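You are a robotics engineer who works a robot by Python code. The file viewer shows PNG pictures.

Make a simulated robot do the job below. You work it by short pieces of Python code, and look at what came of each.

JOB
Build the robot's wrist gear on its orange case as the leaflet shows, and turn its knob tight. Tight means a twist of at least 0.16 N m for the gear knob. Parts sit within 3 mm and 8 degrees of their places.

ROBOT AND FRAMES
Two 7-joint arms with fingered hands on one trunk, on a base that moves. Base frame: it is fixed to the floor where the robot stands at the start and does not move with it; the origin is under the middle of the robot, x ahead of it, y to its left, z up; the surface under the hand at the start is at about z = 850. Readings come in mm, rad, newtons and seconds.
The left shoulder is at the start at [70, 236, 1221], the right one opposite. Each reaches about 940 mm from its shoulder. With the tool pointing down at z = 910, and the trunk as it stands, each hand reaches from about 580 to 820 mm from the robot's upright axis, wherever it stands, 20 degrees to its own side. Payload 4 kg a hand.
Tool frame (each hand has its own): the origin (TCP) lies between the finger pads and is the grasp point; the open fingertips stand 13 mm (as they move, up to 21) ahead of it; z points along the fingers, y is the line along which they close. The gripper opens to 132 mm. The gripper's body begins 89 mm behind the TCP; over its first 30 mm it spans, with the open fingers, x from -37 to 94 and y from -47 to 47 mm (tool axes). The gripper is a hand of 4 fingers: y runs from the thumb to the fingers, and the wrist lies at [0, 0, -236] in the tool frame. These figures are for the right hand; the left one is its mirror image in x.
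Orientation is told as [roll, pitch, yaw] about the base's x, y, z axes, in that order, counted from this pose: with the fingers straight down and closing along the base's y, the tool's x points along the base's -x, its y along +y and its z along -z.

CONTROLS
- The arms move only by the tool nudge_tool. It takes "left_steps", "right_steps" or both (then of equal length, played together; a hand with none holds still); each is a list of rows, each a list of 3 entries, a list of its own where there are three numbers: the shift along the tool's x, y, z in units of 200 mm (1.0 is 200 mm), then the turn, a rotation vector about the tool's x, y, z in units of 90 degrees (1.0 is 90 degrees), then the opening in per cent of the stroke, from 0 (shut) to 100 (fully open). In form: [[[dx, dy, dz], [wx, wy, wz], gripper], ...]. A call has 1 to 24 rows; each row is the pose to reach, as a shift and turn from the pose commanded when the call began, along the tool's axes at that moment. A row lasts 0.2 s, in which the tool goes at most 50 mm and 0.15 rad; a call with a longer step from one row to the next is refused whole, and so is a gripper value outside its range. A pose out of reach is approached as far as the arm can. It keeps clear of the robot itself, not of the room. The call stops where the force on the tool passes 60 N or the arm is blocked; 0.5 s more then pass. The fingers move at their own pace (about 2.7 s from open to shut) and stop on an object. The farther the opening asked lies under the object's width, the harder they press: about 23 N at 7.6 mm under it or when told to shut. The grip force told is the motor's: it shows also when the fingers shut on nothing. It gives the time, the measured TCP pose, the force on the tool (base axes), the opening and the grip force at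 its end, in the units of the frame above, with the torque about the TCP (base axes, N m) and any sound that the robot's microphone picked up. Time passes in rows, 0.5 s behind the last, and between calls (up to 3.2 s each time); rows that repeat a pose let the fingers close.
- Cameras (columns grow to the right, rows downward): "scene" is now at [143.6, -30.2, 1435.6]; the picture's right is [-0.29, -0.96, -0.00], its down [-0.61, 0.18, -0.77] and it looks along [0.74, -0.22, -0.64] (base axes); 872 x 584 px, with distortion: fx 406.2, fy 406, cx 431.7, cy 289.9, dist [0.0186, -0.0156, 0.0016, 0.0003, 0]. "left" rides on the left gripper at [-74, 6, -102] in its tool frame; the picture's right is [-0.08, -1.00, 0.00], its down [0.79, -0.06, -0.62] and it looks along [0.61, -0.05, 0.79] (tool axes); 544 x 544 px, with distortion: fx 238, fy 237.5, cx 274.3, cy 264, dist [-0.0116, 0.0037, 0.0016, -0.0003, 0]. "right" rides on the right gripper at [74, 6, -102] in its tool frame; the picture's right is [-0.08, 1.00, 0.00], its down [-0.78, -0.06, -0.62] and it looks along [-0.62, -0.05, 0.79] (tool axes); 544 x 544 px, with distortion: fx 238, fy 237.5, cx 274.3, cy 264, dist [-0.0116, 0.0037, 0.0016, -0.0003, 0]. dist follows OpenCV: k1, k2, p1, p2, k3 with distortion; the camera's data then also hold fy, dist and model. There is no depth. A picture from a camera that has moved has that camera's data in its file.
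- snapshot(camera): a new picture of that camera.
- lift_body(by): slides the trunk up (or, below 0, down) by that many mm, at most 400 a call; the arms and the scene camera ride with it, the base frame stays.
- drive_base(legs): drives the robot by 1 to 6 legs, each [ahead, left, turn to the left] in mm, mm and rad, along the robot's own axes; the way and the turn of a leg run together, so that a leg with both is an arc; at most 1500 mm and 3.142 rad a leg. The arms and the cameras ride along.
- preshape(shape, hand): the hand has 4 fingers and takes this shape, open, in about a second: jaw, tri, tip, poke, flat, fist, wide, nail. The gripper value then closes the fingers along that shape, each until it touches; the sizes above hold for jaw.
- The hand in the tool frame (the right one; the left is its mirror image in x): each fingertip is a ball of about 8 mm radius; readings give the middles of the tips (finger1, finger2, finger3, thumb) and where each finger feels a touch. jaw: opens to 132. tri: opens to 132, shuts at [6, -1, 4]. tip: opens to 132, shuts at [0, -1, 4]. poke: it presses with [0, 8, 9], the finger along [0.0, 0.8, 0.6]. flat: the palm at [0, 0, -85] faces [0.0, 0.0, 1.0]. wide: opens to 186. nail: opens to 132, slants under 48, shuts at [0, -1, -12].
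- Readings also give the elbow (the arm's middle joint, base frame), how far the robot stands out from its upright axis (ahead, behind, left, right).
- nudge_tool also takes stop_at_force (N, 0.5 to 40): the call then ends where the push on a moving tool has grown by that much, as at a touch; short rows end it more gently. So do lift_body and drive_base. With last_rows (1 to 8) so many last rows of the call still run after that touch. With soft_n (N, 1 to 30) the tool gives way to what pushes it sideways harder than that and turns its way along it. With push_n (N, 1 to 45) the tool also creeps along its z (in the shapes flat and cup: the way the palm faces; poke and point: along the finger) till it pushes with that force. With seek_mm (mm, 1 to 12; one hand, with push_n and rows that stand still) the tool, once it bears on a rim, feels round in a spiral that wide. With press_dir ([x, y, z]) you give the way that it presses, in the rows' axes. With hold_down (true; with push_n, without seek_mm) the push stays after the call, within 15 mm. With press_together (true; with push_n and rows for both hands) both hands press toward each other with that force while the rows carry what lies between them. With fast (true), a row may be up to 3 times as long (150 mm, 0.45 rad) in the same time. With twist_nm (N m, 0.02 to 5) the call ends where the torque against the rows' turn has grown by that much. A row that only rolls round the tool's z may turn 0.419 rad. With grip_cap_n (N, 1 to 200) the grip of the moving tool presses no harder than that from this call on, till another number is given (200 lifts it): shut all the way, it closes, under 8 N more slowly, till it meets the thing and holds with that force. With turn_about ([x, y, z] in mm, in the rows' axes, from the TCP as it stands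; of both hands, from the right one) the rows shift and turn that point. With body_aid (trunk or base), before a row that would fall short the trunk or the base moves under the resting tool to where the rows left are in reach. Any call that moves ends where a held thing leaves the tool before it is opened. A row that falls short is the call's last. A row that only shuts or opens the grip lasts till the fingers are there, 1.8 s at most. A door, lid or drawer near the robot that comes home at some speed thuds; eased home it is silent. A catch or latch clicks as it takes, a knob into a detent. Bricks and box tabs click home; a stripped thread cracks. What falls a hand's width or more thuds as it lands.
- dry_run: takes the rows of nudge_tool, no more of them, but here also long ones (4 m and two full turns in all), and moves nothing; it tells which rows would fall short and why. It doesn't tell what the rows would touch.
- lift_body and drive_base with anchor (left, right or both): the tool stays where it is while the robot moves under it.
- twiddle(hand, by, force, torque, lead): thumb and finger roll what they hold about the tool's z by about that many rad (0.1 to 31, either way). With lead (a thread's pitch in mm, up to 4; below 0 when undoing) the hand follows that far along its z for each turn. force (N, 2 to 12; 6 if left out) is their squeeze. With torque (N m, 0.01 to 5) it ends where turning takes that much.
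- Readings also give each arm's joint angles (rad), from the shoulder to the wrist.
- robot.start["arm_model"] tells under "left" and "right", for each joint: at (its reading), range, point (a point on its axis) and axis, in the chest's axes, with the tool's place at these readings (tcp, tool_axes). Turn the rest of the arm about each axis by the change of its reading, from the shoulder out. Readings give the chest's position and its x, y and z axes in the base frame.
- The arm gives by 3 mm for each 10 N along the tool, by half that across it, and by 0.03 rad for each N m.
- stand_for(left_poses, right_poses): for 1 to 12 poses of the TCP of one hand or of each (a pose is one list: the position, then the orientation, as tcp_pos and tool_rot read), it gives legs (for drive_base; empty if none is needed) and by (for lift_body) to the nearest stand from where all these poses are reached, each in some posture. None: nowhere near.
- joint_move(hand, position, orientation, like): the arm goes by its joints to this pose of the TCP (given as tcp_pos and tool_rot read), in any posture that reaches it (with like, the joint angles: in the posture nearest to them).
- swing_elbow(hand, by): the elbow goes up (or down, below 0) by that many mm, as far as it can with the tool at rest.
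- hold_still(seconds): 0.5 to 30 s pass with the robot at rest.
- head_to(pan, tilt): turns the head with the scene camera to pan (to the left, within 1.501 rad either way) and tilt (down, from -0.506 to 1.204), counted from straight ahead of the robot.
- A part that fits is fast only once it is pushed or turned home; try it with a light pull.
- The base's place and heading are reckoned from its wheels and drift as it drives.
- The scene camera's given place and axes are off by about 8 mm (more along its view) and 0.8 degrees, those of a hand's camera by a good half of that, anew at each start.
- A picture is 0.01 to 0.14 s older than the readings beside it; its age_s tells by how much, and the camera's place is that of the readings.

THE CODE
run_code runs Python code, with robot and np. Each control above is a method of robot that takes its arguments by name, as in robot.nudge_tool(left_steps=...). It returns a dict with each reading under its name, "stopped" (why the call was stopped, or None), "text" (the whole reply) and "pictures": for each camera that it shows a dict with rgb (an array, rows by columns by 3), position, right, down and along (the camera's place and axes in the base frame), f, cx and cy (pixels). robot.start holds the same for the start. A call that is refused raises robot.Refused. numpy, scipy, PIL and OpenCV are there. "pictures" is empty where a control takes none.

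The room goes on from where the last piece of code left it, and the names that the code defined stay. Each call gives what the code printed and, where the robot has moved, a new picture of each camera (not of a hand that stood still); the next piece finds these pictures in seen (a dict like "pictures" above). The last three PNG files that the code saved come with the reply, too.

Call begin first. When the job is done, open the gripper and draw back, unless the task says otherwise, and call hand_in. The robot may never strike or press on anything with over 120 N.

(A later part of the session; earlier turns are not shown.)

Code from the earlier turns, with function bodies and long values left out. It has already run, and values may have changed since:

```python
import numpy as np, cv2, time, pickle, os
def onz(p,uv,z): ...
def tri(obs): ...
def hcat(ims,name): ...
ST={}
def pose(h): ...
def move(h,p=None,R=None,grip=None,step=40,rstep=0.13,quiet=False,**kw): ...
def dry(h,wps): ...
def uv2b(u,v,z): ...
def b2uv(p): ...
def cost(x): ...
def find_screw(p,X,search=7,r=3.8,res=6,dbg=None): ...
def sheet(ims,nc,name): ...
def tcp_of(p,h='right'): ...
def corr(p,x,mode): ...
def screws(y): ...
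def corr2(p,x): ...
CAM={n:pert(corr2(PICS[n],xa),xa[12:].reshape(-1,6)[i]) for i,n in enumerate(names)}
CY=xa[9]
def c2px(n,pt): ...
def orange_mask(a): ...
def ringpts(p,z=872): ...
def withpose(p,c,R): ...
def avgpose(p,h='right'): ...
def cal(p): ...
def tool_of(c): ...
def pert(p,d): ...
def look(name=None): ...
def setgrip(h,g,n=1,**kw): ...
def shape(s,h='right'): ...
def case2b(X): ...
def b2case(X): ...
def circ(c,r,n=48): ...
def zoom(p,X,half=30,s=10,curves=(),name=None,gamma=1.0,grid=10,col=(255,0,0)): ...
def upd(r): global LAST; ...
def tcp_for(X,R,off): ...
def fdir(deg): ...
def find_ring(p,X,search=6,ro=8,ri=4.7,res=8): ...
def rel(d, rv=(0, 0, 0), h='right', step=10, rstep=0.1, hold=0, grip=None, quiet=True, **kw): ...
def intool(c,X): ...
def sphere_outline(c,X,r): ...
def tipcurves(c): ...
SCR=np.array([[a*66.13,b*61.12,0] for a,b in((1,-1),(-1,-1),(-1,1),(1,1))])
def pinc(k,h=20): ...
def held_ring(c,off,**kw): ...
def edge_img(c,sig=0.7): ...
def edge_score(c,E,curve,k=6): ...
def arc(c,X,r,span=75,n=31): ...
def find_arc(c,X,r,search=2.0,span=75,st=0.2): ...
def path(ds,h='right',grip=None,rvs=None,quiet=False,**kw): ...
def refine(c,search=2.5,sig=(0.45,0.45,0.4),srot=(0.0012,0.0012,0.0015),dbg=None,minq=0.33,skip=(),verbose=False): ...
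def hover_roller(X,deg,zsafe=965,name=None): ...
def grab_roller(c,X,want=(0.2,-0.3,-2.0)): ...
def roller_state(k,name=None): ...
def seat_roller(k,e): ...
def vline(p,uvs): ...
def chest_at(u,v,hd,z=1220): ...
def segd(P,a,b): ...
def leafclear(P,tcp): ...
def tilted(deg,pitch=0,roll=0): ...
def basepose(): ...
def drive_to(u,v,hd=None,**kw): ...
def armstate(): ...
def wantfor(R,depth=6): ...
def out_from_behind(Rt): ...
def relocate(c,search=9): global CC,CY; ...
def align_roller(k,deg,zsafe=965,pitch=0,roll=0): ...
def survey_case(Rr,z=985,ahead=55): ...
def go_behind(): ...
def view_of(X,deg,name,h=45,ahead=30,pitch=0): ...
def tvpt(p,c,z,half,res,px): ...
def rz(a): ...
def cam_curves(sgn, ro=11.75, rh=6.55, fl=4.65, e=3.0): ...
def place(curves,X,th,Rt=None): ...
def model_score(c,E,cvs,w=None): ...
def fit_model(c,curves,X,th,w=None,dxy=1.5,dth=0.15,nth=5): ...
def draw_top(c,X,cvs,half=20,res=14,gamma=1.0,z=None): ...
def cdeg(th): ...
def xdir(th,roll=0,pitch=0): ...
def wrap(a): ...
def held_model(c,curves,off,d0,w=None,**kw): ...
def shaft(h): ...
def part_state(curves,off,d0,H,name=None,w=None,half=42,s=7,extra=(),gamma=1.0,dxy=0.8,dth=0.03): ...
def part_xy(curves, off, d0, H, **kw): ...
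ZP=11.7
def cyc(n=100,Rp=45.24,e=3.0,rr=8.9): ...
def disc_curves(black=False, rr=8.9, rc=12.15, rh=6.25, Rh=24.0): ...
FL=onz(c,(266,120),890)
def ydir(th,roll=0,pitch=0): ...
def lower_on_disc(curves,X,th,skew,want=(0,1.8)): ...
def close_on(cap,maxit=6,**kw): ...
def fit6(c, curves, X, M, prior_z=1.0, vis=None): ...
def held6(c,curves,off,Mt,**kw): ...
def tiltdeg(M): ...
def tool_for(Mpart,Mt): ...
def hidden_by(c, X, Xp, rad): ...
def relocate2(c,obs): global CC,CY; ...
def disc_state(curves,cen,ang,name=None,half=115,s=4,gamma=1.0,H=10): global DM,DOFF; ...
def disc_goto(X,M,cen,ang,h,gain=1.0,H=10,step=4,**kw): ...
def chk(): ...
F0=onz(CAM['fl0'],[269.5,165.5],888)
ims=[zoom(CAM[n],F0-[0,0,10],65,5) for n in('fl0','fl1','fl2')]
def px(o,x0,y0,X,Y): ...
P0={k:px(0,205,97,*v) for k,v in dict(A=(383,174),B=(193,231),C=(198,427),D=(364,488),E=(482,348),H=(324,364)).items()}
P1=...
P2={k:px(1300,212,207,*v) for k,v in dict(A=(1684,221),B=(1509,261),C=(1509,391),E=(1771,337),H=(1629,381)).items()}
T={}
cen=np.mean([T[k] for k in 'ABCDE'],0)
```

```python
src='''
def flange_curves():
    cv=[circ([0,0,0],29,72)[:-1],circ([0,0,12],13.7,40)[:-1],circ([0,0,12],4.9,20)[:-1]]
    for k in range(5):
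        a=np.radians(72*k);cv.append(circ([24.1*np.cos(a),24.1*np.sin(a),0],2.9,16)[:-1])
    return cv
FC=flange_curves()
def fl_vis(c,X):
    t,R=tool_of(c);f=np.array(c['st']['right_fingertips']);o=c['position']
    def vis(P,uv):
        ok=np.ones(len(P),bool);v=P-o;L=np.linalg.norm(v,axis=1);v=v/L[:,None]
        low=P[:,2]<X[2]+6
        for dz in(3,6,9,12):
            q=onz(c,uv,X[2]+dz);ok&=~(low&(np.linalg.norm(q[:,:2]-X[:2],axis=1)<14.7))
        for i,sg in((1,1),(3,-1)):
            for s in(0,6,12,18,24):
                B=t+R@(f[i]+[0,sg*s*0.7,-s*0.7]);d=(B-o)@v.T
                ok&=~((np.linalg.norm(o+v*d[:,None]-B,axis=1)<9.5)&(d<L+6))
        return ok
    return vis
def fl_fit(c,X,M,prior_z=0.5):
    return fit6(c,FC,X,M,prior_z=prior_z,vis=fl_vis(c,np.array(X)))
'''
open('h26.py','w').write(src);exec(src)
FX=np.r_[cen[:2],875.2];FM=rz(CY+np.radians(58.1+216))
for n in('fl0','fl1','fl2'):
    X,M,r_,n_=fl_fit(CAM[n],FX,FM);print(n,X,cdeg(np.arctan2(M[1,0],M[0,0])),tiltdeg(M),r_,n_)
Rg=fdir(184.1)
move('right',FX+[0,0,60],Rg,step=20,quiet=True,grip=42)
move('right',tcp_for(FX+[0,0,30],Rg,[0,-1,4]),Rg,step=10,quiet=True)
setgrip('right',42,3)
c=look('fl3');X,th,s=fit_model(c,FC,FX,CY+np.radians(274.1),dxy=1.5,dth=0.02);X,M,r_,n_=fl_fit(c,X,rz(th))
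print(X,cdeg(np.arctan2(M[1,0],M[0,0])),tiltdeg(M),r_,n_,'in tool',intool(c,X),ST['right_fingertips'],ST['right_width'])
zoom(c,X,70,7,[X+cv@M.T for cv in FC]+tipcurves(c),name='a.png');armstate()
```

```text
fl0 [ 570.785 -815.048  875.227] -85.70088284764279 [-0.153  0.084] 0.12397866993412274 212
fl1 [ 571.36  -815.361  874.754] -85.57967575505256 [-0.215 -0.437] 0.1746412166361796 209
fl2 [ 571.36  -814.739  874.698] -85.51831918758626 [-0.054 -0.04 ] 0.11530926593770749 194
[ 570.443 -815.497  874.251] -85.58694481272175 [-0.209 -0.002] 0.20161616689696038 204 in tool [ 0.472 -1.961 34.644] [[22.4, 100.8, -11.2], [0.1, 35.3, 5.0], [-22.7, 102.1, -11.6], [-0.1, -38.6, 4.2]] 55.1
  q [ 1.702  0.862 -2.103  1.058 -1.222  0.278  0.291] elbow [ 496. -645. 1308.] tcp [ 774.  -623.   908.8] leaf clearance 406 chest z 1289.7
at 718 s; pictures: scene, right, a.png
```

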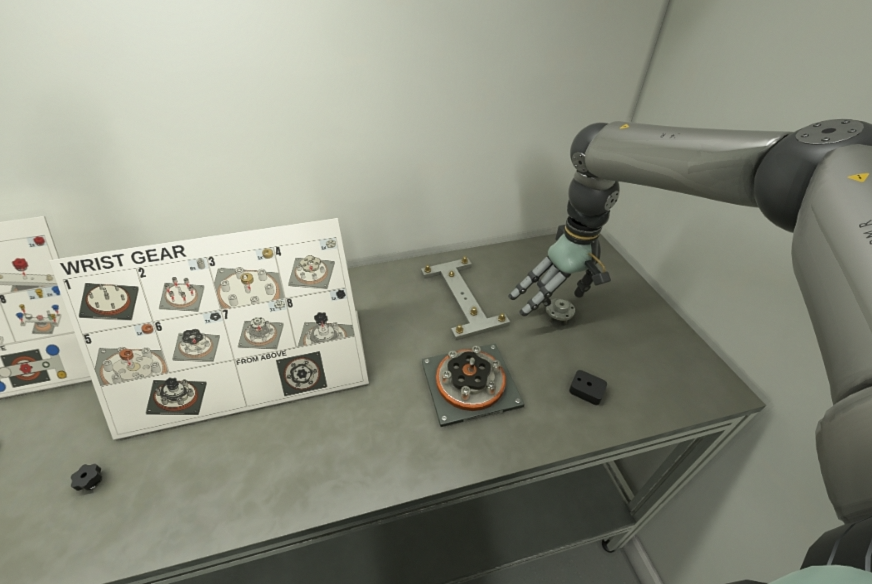

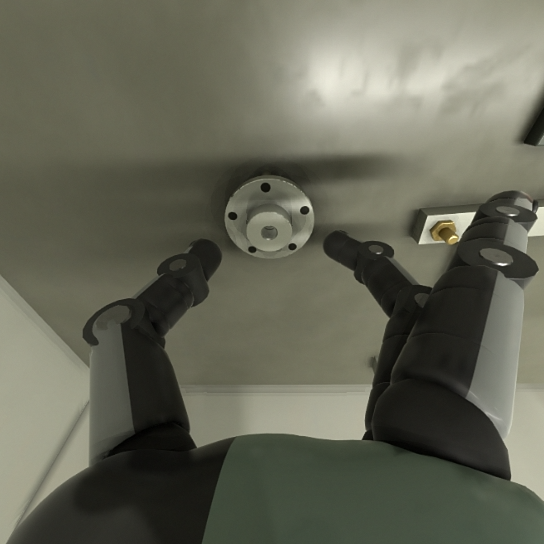

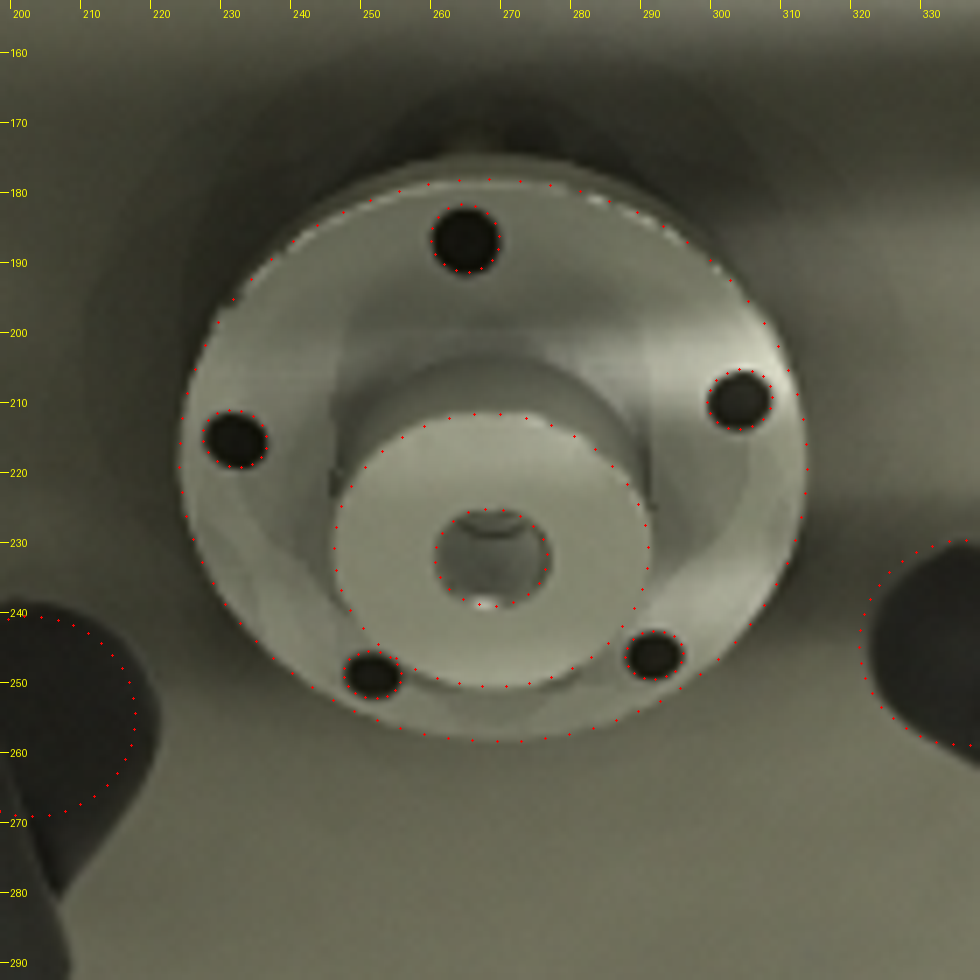

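```python
setgrip('right',30,4)
want=np.array([0,-0.6,18.0])
t,R=tool_of(c);e=R@(intool(c,X)-want)
rel(e,step=3,stop_at_force=3)
c=look();X,M,r_,n_=fl_fit(c,X,M);print(X,r_,n_,'in tool',intool(c,X),ST['right_fingertips'],ST['right_width'])
want[2]=13.6
t,R=tool_of(c);e=R@((intool(c,X)-want)*[.8,.8,1])
rel(e,step=1,stop_at_force=2)
c=look();X,M,r_,n_=fl_fit(c,X,M);print(X,r_,n_,'in tool',intool(c,X),ST['right_fingertips'],ST['right_width'],ST['right_contact_force'])
zoom(c,X,70,7,[X+cv@M.T for cv in FC]+tipcurves(c),name='a.png')
```

```text
[ 569.928 -815.309  875.91 ] 0.24869165801874946 187 in tool [ 0.407 -0.17  18.32 ] [[23.6, 98.1, -8.6], [-0.3, 28.0, 5.4], [-23.0, 99.3, -8.9], [0.0, -28.7, 3.8]] 38.7
   >> stopped in row 5 (right hand): the force on the tool changed by as much as was asked; the commanded pose now lies on the row's line, as far along as the tool got
right pos [570.6, -814.4, 888.7] rot [-0.004, -0.003, -0.206] F [-0.1, -0.1, 0.7] M [0.04, -0.02, 0.04] w 38.8 gf 0.1 stopped: stopped in row 5 (right hand): the force on the tool changed by as much as was asked; the commanded pose now lies on the row's line, as far along as the tool got
[ 570.673 -814.931  875.003] 0.22581367266245037 180 in tool [ 0.008 -0.351 13.823] [[23.0, 100.6, -12.0], [-0.3, 28.0, 5.4], [-23.0, 99.3, -8.9], [0.0, -28.7, 3.8]] 38.8 [-0.1, -0.1, 0.7]
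at 724 s; pictures: scene, right, a.png
```

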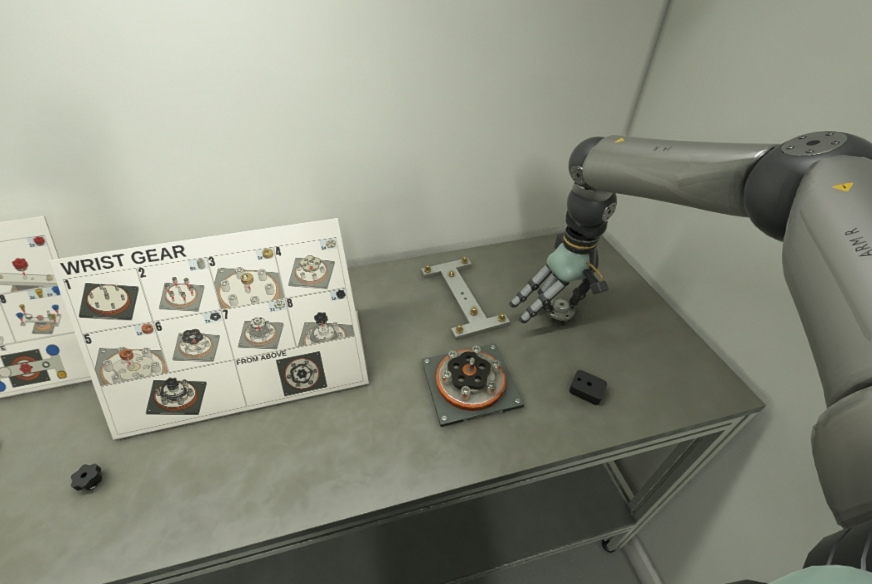

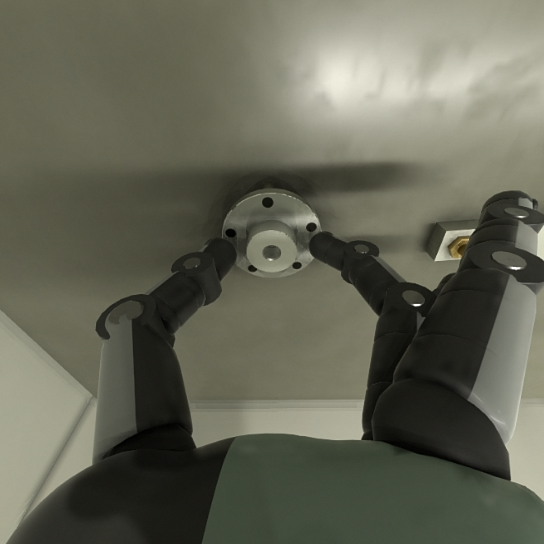

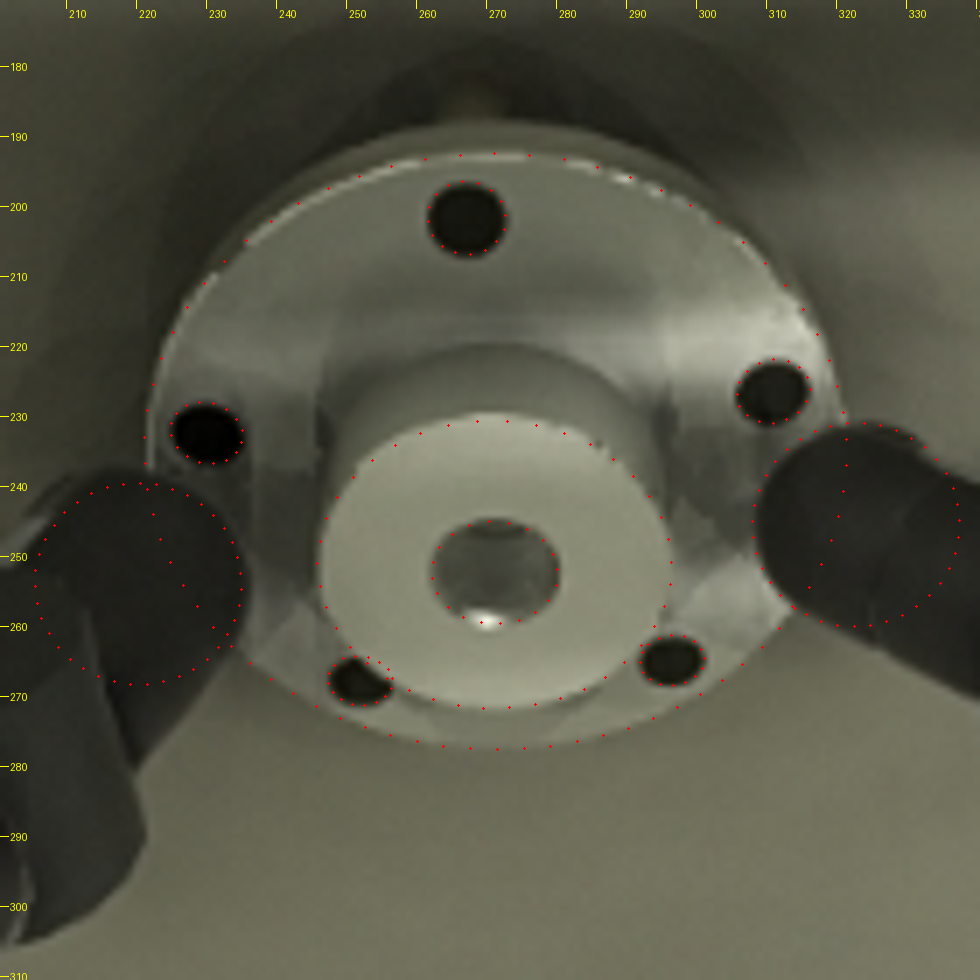

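```python
rel([0,0,0.4])
close_on(10)
c=look();X,M,r_,n_=fl_fit(c,X,M);print(X,cdeg(np.arctan2(M[1,0],M[0,0])),tiltdeg(M),r_,n_,'in tool',intool(c,X),ST['right_fingertips'],ST['right_width'],ST['right_contact_force'])
z1=zoom(c,X,70,6,[X+cv@M.T for cv in FC]+tipcurves(c))
t,R=tool_of(c);DOFF=intool(c,X);DM=R.T@M
rel([0,0,10],step=2.5,hold=3)
c=look();t,R=tool_of(c);X,M,r_,n_=fl_fit(c,t+R@DOFF,R@DM);print(X,cdeg(np.arctan2(M[1,0],M[0,0])),tiltdeg(M),r_,n_,'in tool',intool(c,X),ST['right_fingertips'],ST['right_width'],ST['right_contact_force'])
z2=zoom(c,X,70,6,[X+cv@M.T for cv in FC]+tipcurves(c));hcat([z1,z2],'a.png')
```

```text
close w 21.7 gf 9.7 F [-0.3, -1.1, 1.7] ['right_touch: [-, [-0.1, 13.4, 5.3], -, [-0.2, -17.2, 7.1]]']
  close w 21.7 gf 10.5 F [-0.2, -0.5, 0.7] ['right_touch: [-, [-0.7, 13.7, 4.9], -, [-0.4, -13.8, 5.5]]']
[ 570.776 -814.143  875.007] -85.67493801756979 [0.041 0.068] 0.22469444488667228 163 in tool [ 0.137  0.642 13.623] [[23.0, 84.0, 1.7], [0.3, 18.8, 5.0], [-22.7, 88.9, -0.7], [-0.6, -19.8, 4.0]] 21.7 [-0.2, -0.5, 0.7]
[ 569.962 -814.431  885.956] -85.69906386708391 [-0.192  0.287] 0.25310029074280493 161 in tool [ 0.165  0.705 13.679] [[23.0, 84.0, 1.7], [0.3, 18.8, 5.0], [-23.3, 87.1, 0.0], [-0.6, -19.8, 4.0]] 21.7 [0.0, -0.6, -1.8]
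at 727 s; pictures: scene, right, a.png
```

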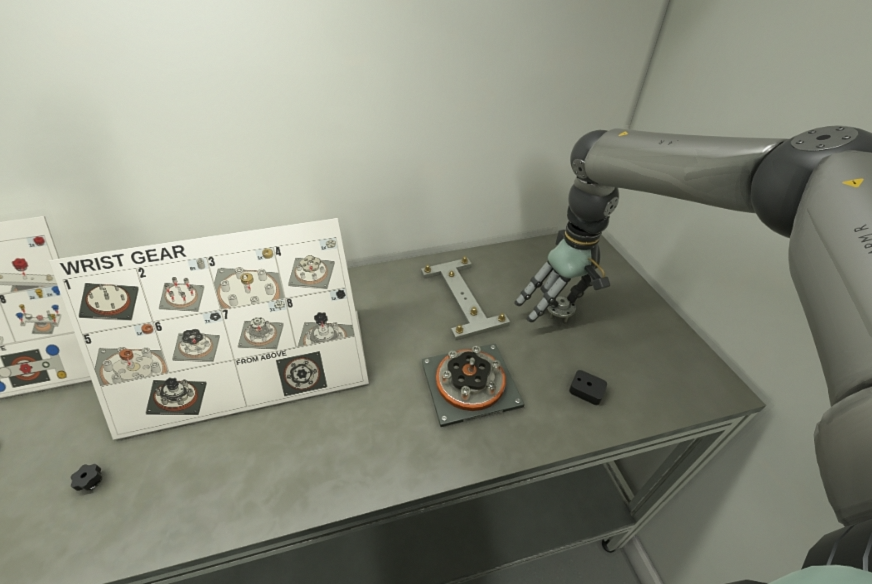

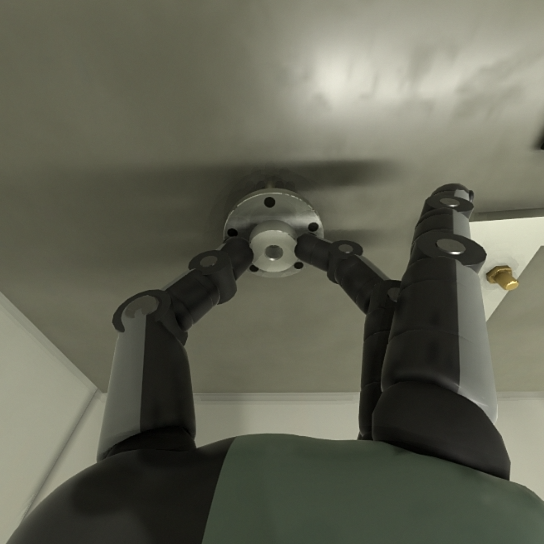

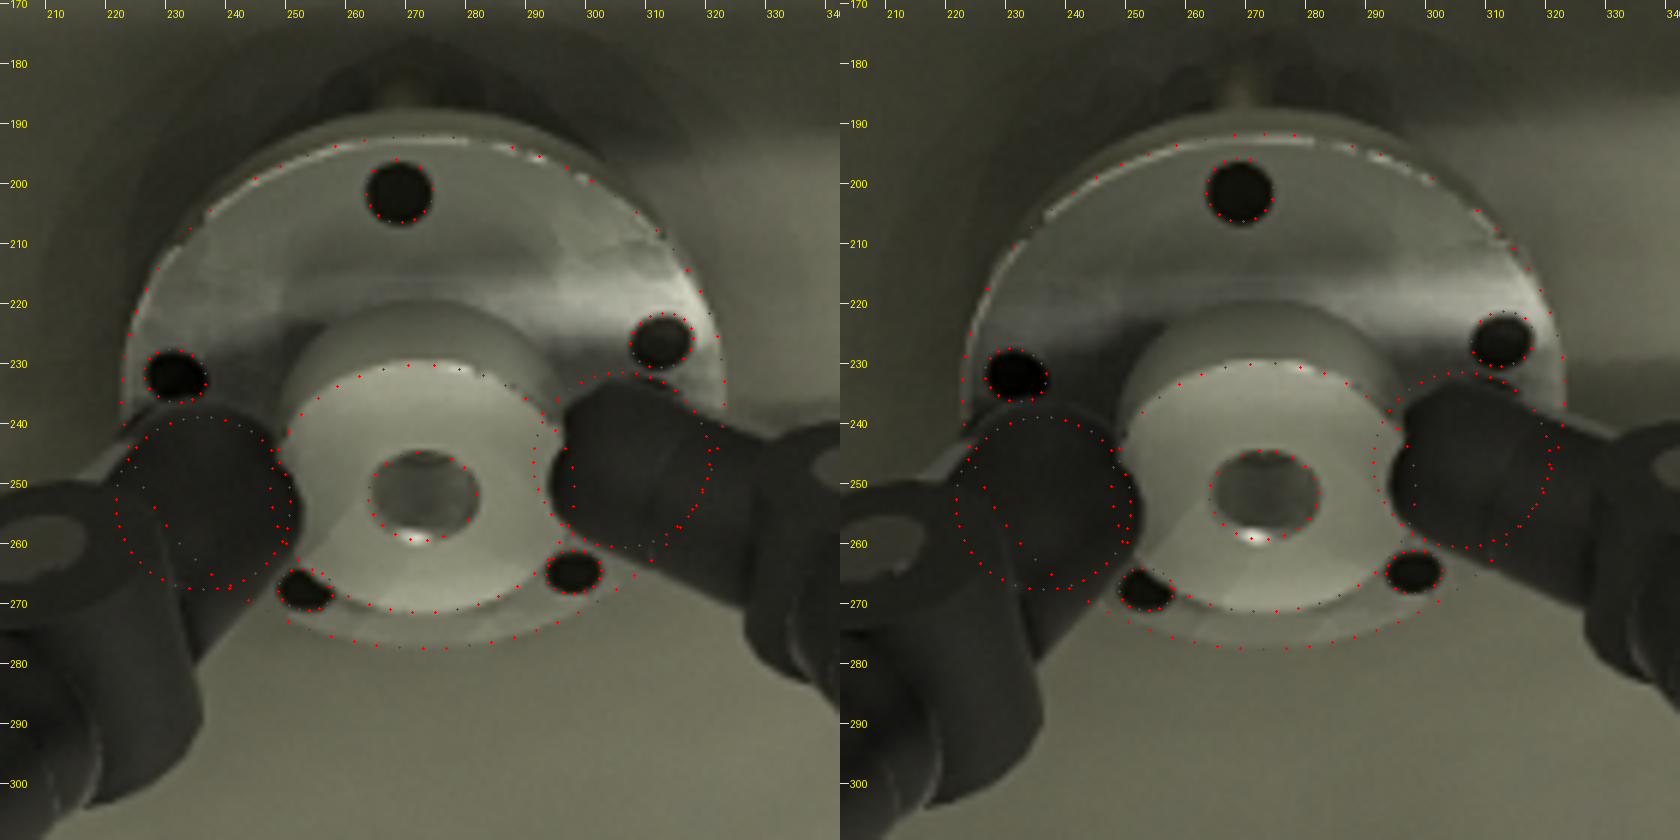

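```python
src='''
def fl_state(ang=289,cen=(0,0),name=None,half=115,s=4,gamma=1.0):
    global DOFF,DM
    c0=look(name);t,R=tool_of(c0);skip=[k for k in range(4) if hidden_by(c0,case2b(SCR[k]),t+R@DOFF,29)]
    c=refine(c0,skip=skip);t,R=tool_of(c);X,M,r_,n_=fl_fit(c,t+R@DOFF,R@DM,prior_z=0.7)
    if r_<0.35 and n_>100: DOFF,DM=intool(c,X),R.T@M
    Xc=b2case(X);a=wrap(np.arctan2(M[1,0],M[0,0])-CY-np.radians(ang))
    print('  scr',c['nscr'],'in tool',intool(c,X),'fit %.2f/%d'%(r_,n_),'| err xy',Xc[:2]-cen,'under h %.1f'%(Xc[2]-ZP-6),'ang err %.2f'%np.degrees(a),'tilt',np.degrees(rz(CY).T@M[:,2])[:2],'F',ST['right_contact_force'],'w',ST['right_width'])
    return c,X,M,zoom(c,X,half,s,[X+cv@M.T for cv in FC]+[circ(case2b(pinc(k,20.3)),8,24) for k in range(6)],gamma=gamma)
'''
open('h27.py','w').write(src);exec(src)
DOFF=intool(c,X);DM=R.T@M
p0,_=pose('right')
move('right',[p0[0],p0[1],985],None,step=12,quiet=True)
Rt=tool_for(rz(CY+np.radians(289)),DM)
move('right',tcp_for(shaft(6+85),Rt,DOFF),Rt,step=14,quiet=True)
c,X,M,z1=fl_state(half=150,s=3);armstate();z1.save('a.png')
```

```text
scr 3 in tool [-0.541  0.677 14.49 ] fit 0.28/158 | err xy [-1.084 -0.828] under h 83.8 ang err 0.12 tilt [-0.032 -0.25 ] F [0.3, -0.1, -1.3] w 21.9
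  q [ 1.915  0.777 -2.04   1.847 -1.288  0.171  0.848] elbow [ 501. -620. 1365.] tcp [ 660.2 -391.3  977.8] leaf clearance 205 chest z 1286.8
at 734 s; pictures: scene, right, a.png
```

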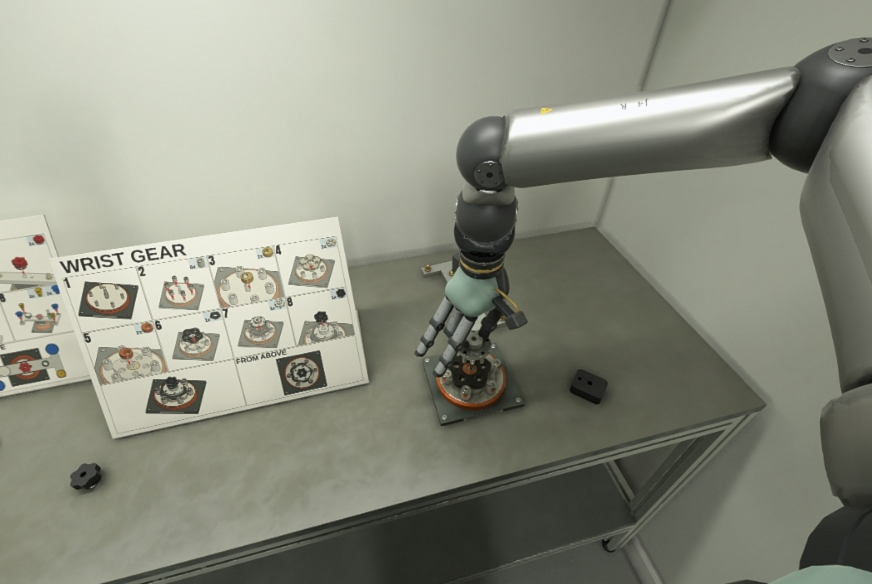

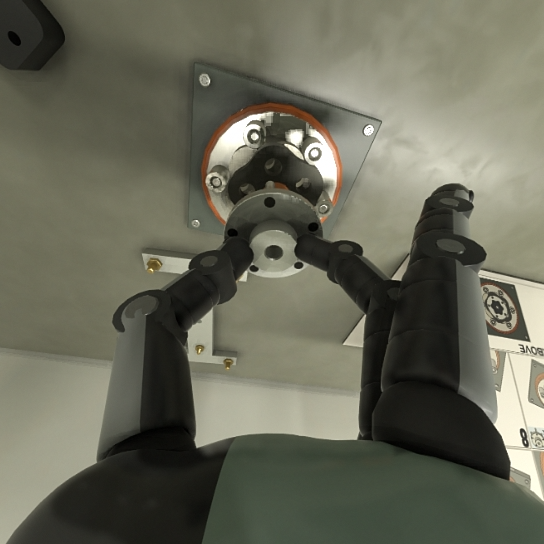

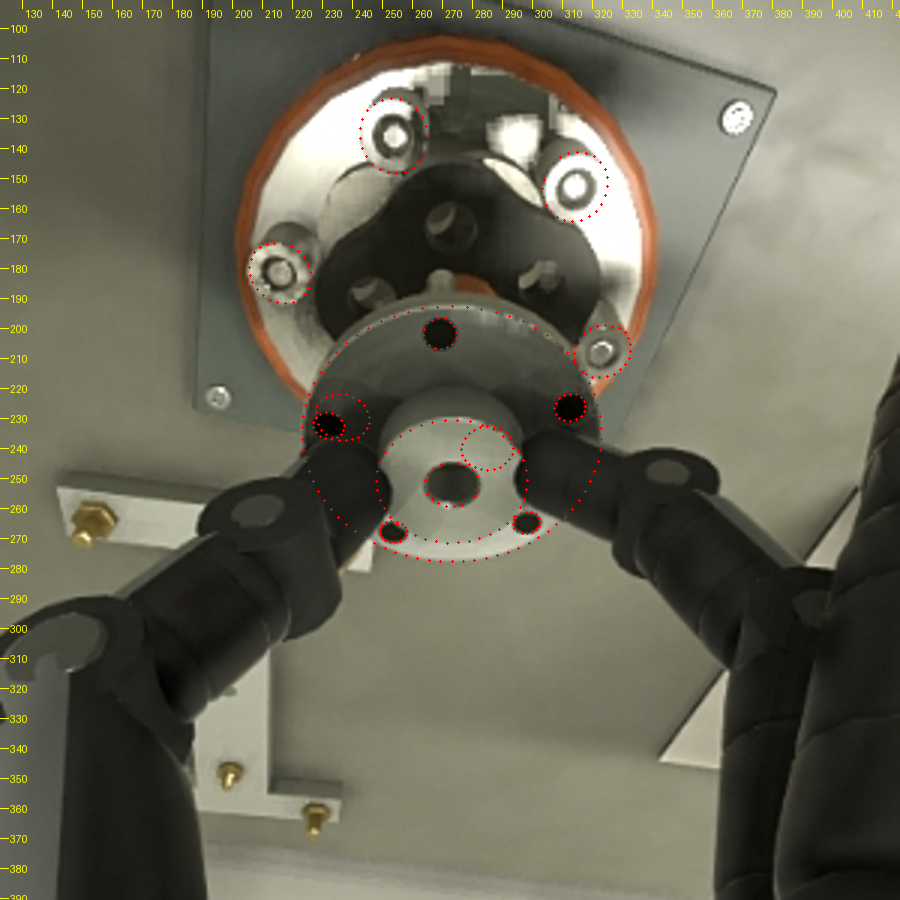

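```python
src=open('h27.py').read().replace('prior_z=0.7','prior_z=0.05');open('h27.py','w').write(src);exec(src)
DOFF=np.array([0.12,0.7,13.72])
c,X,M,z1=fl_state()
disc_goto(X,M,(0,0),289,60,H=6,step=6,stop_at_force=3)
c,X,M,z1=fl_state()
disc_goto(X,M,(0,0),289,53.5,gain=0.8,H=6,step=3,stop_at_force=3)
c,X,M,z2=fl_state();z2.save('a.png')
```

```text
scr 3 in tool [-0.063  0.713 13.743] fit 0.23/159 | err xy [-0.965 -1.293] under h 84.5 ang err 0.12 tilt [-0.108  0.284] F [0.3, -0.1, -1.3] w 21.9
  scr 3 in tool [-0.09   0.727 13.768] fit 0.23/153 | err xy [1.372 0.564] under h 59.1 ang err 0.15 tilt [-0.035  0.412] F [0.2, -0.4, -0.9] w 21.9
  scr 3 in tool [-0.078  0.738 13.785] fit 0.24/154 | err xy [0.351 0.338] under h 54.2 ang err -0.17 tilt [-0.037 -0.361] F [0.6, -0.3, -1.7] w 21.9
at 737 s; pictures: scene, right, a.png
```

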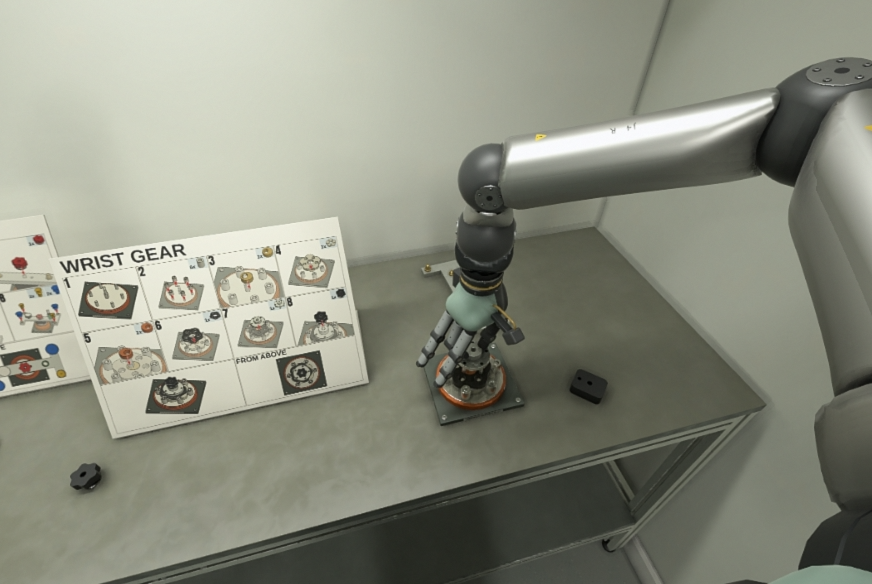

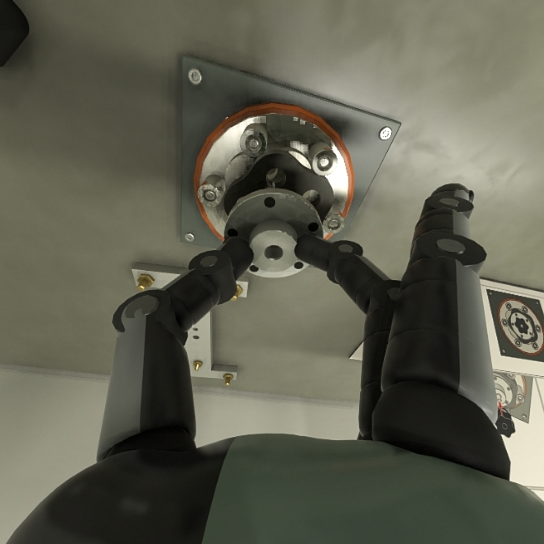

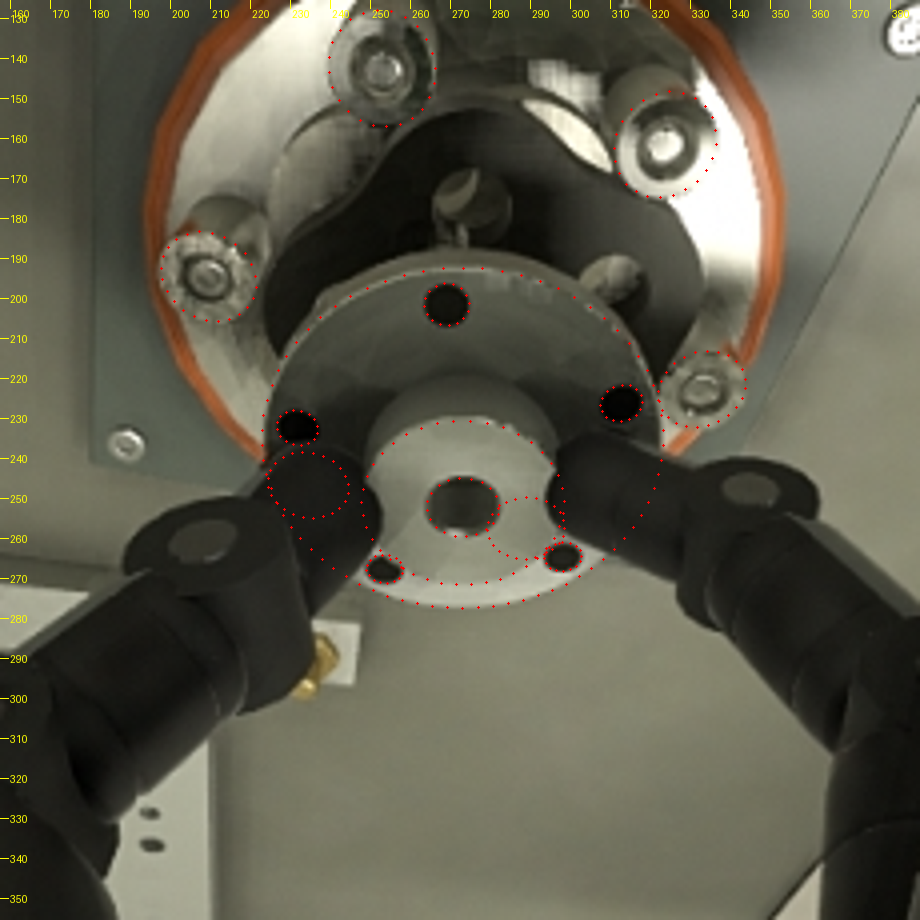

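```python
e=(case2b([0,0,0])-X)[:2]*0.8
path([[e[0],e[1],-z] for z in np.arange(1,12.1,1)],stop_at_force=3)
c,X,M,z2=fl_state();z2.save('a.png')
```

```text
right pos [526.9, -560.1, 934.0] rot [-0.002, -0.013, 0.046] F [0.0, 0.3, -1.7] M [-0.02, 0.0, -0.04] w 21.9 gf 9.8 stopped: None
  scr 3 in tool [-0.012  0.752 13.79 ] fit 0.28/157 | err xy [-0.27  -0.155] under h 41.7 ang err -0.11 tilt [ 0.073 -0.552] F [0.0, 0.3, -1.7] w 21.9
at 739 s; pictures: scene, right, a.png
```

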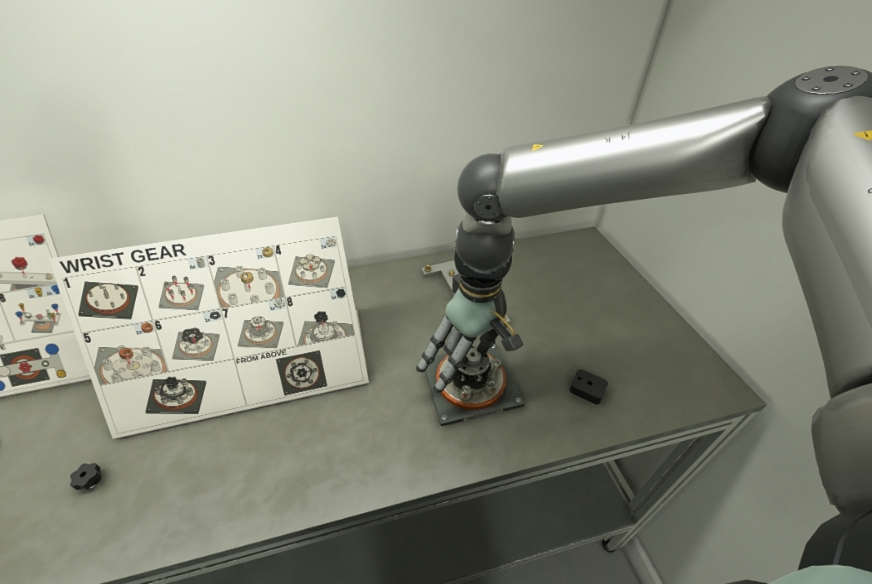

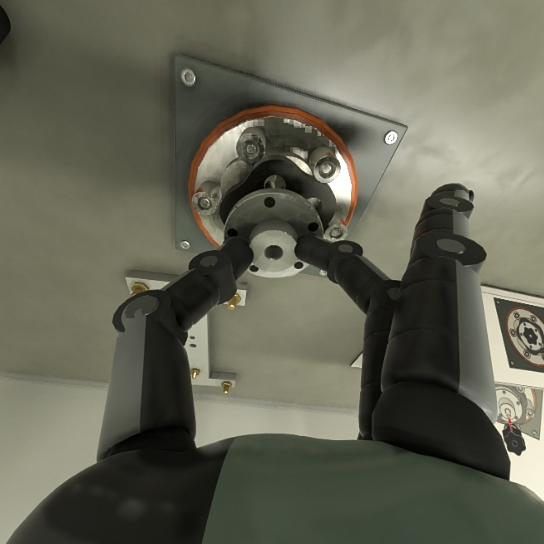

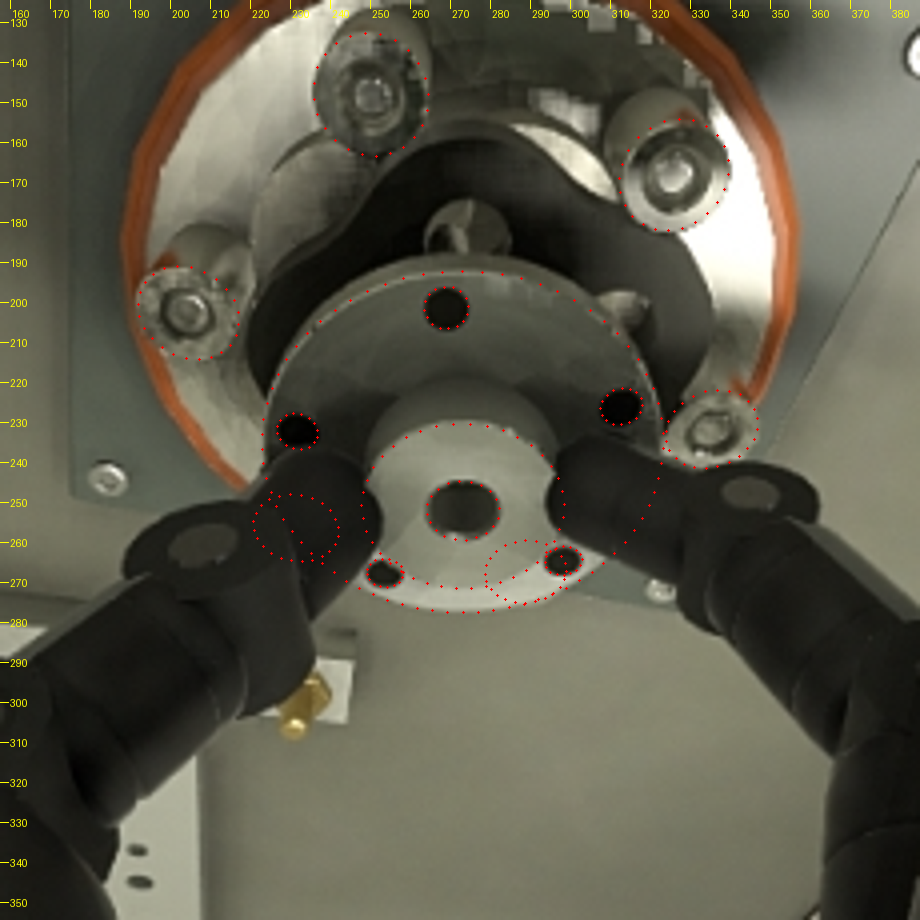

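```python
path([[0,0,-z] for z in np.arange(0.8,10.1,0.8)],stop_at_force=3.5)
c,X,M,z1=fl_state()
if not LAST.get('stopped') and b2case(X)[2]-ZP-6<33.5 and abs(ST['right_contact_force'][2])<2.5:
    path([[0,0,-z] for z in np.arange(0.8,8.1,0.8)],stop_at_force=3.5)
    c,X,M,z2=fl_state();hcat([z1,z2],'a.png')
else: z1.save('a.png')
```

```text
right pos [526.9, -560.2, 925.2] rot [-0.002, -0.013, 0.046] F [0.5, -0.5, -1.9] M [-0.03, -0.01, -0.01] w 21.9 gf 10.4 stopped: None
  scr 3 in tool [ 0.019  0.649 13.791] fit 0.26/157 | err xy [-0.43 -0.45] under h 32.3 ang err -0.19 tilt [-0.355 -0.678] F [0.5, -0.5, -1.9] w 21.9
right pos [527.5, -560.1, 917.8] rot [-0.002, -0.013, 0.046] F [-0.7, -1.2, -0.1] M [-0.01, -0.02, -0.04] w 21.9 gf 10.3 stopped: None
  scr 4 in tool [ 0.26   0.591 13.791] fit 0.25/161 | err xy [-0.37 -0.29] under h 24.0 ang err -0.18 tilt [-0.376 -0.583] F [-0.7, -1.2, -0.1] w 21.9
at 745 s; pictures: scene, right, a.png
```

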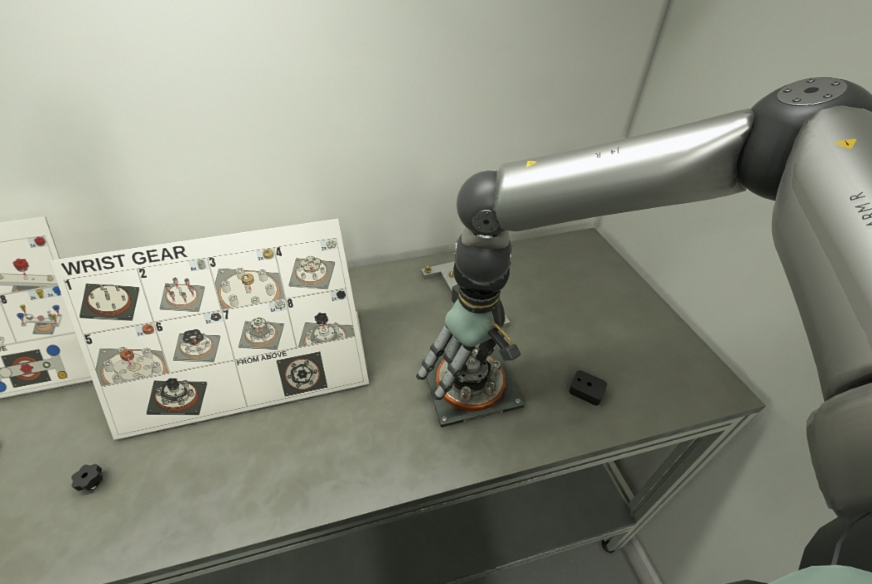

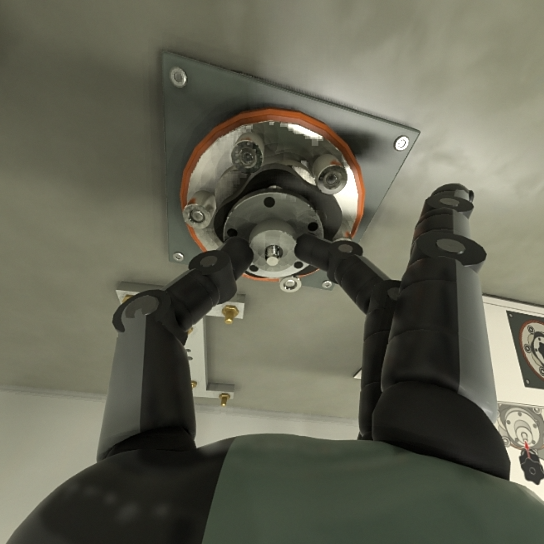

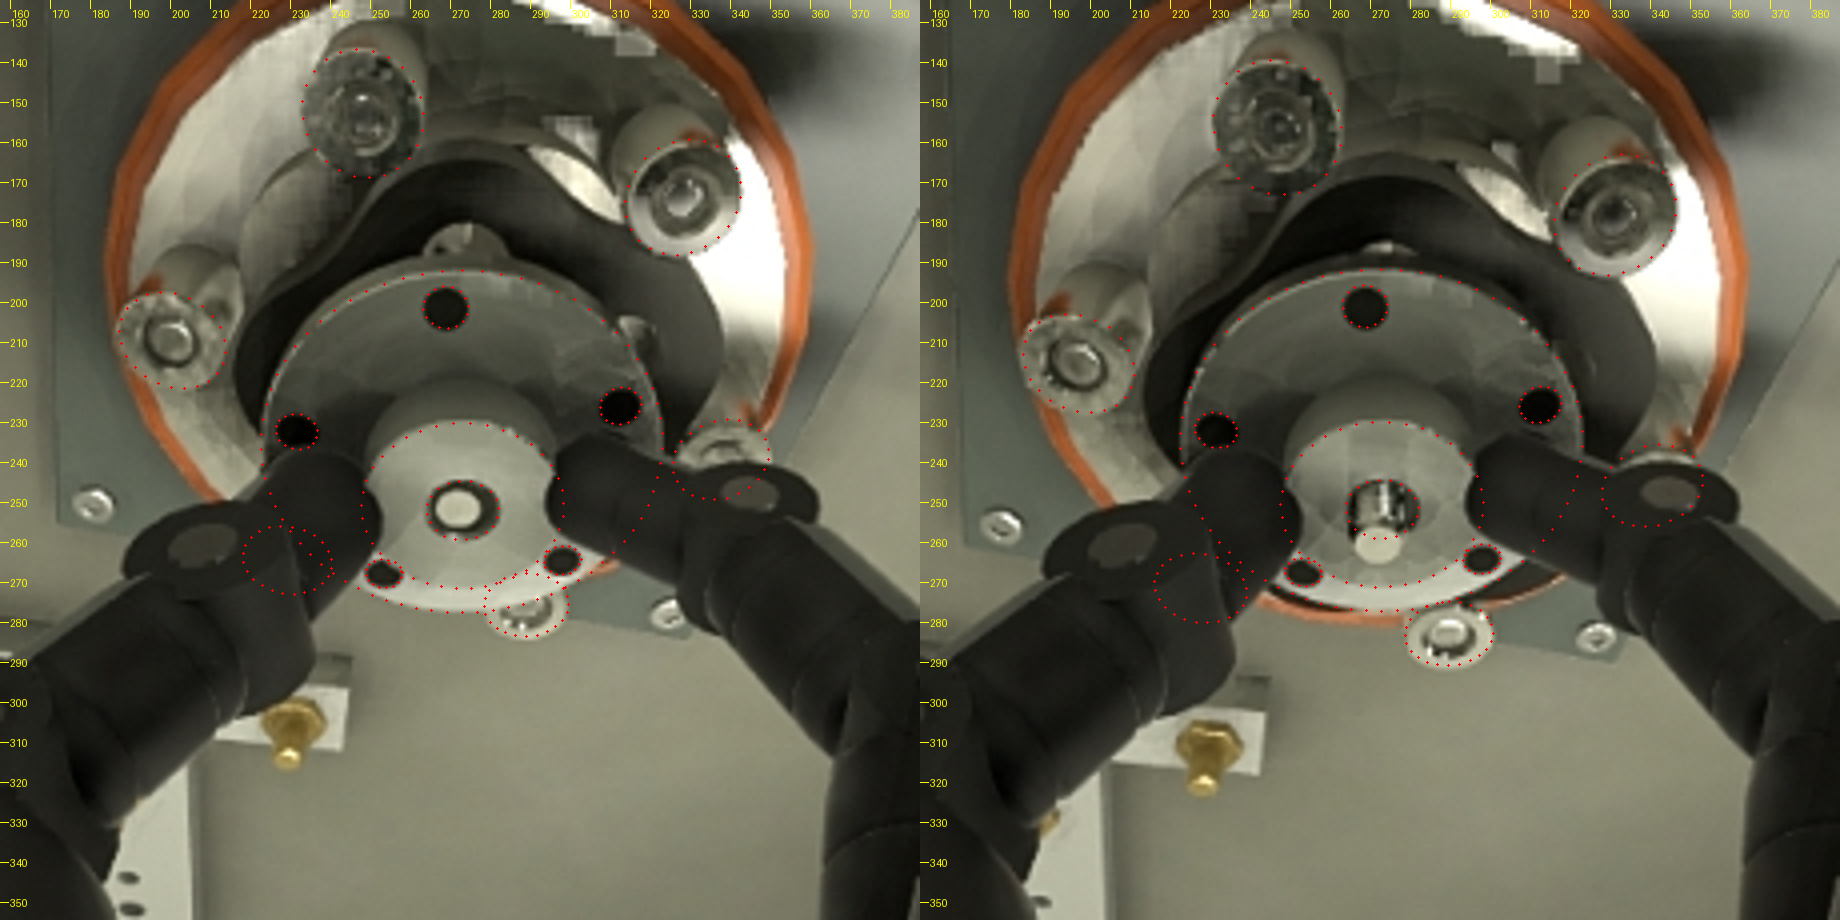

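```python
path([[0,0,-z] for z in np.arange(0.5,5.1,0.5)],stop_at_force=3.5)
c,X,M,z1=fl_state();z1.save('a.png');print(pose('right')[0])
```

```text
>> stopped in row 10 (right hand): the force on the tool changed by as much as was asked; the commanded pose now lies on the row's line, as far along as the tool got
right pos [526.9, -559.8, 915.6] rot [-0.002, -0.013, 0.047] F [0.8, -0.1, 0.8] M [0.03, -0.02, -0.01] w 19.8 gf 9.9 stopped: stopped in row 10 (right hand): the force on the tool changed by as much as was asked; the commanded pose now lies on the row's line, as far along as the tool got
  scr 4 in tool [-0.034  0.527 13.788] fit 0.26/151 | err xy [0.042 0.019] under h 21.9 ang err 0.60 tilt [-0.224 -0.312] F [0.8, -0.1, 0.8] w 19.8
[ 526.9 -559.8  915.6]
at 747 s; pictures: scene, a.png
```

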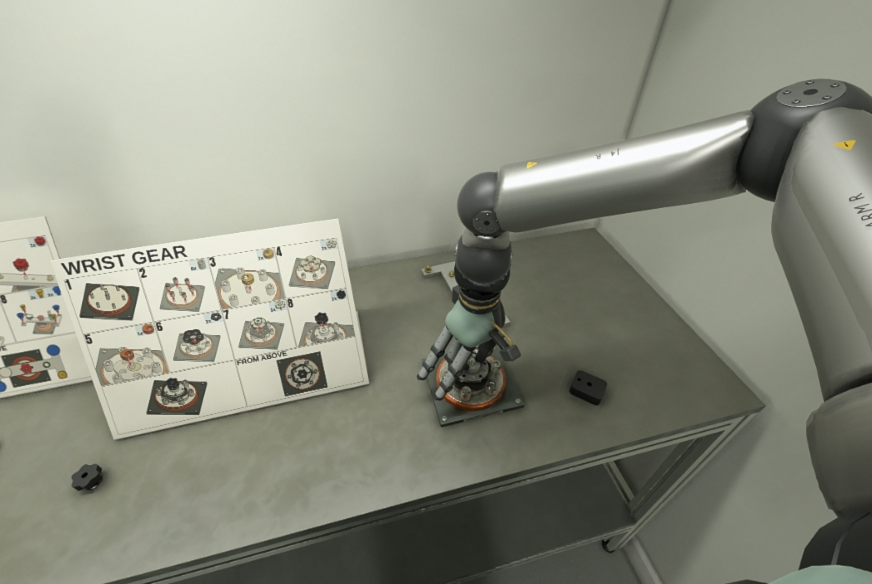

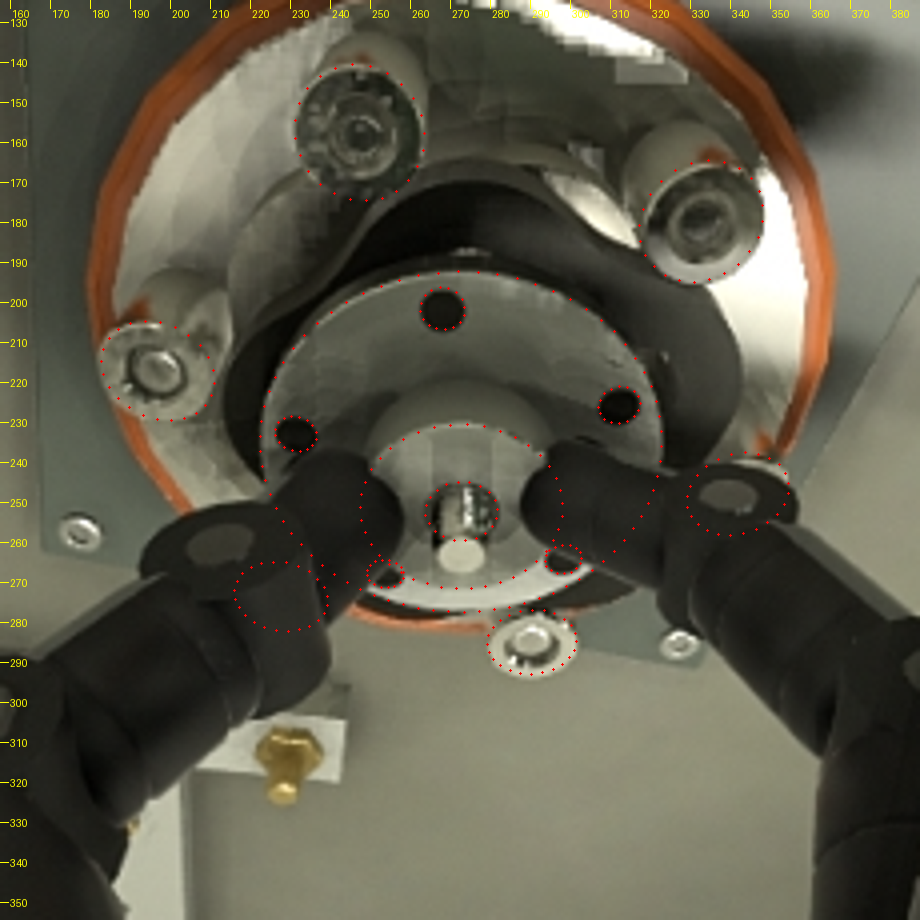

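```python
setgrip('right',32,5);print(ST['right_width'],ST['right_contact_force'])
rel([0,0,30],step=6)
setgrip('right',70,2)
ims=[]
for nm,(dg,h,ah,pt) in dict(s7a=(199,45,45,0),s7b=(199,30,-45,0)).items():
    c=refine(view_of(shaft(39),dg,nm,h=h,ahead=ah,pitch=pt))
    X,M,r_,n_=fl_fit(c,shaft(27.8),rz(CY+np.radians(289.6)),prior_z=2)
    print(nm,c['nscr'],b2case(X)-[0,0,ZP],cdeg(np.arctan2(M[1,0],M[0,0])),tiltdeg(M),r_,n_)
    ims.append(zoom(c,X,90,5,[X+cv@M.T for cv in FC],gamma=0.8))
hcat(ims,'a.png')
```

```text
42.6 [0.7, -0.1, 2.2]
s7a 3 [ 0.101  0.552 27.211] -70.29673724510965 [-0.461  0.116] 0.13749073079478102 201
s7b 4 [-0.058  0.643 27.06 ] -70.34304527866166 [-0.082 -0.029] 0.12866454494549023 183
at 755 s; pictures: scene, right, a.png
```

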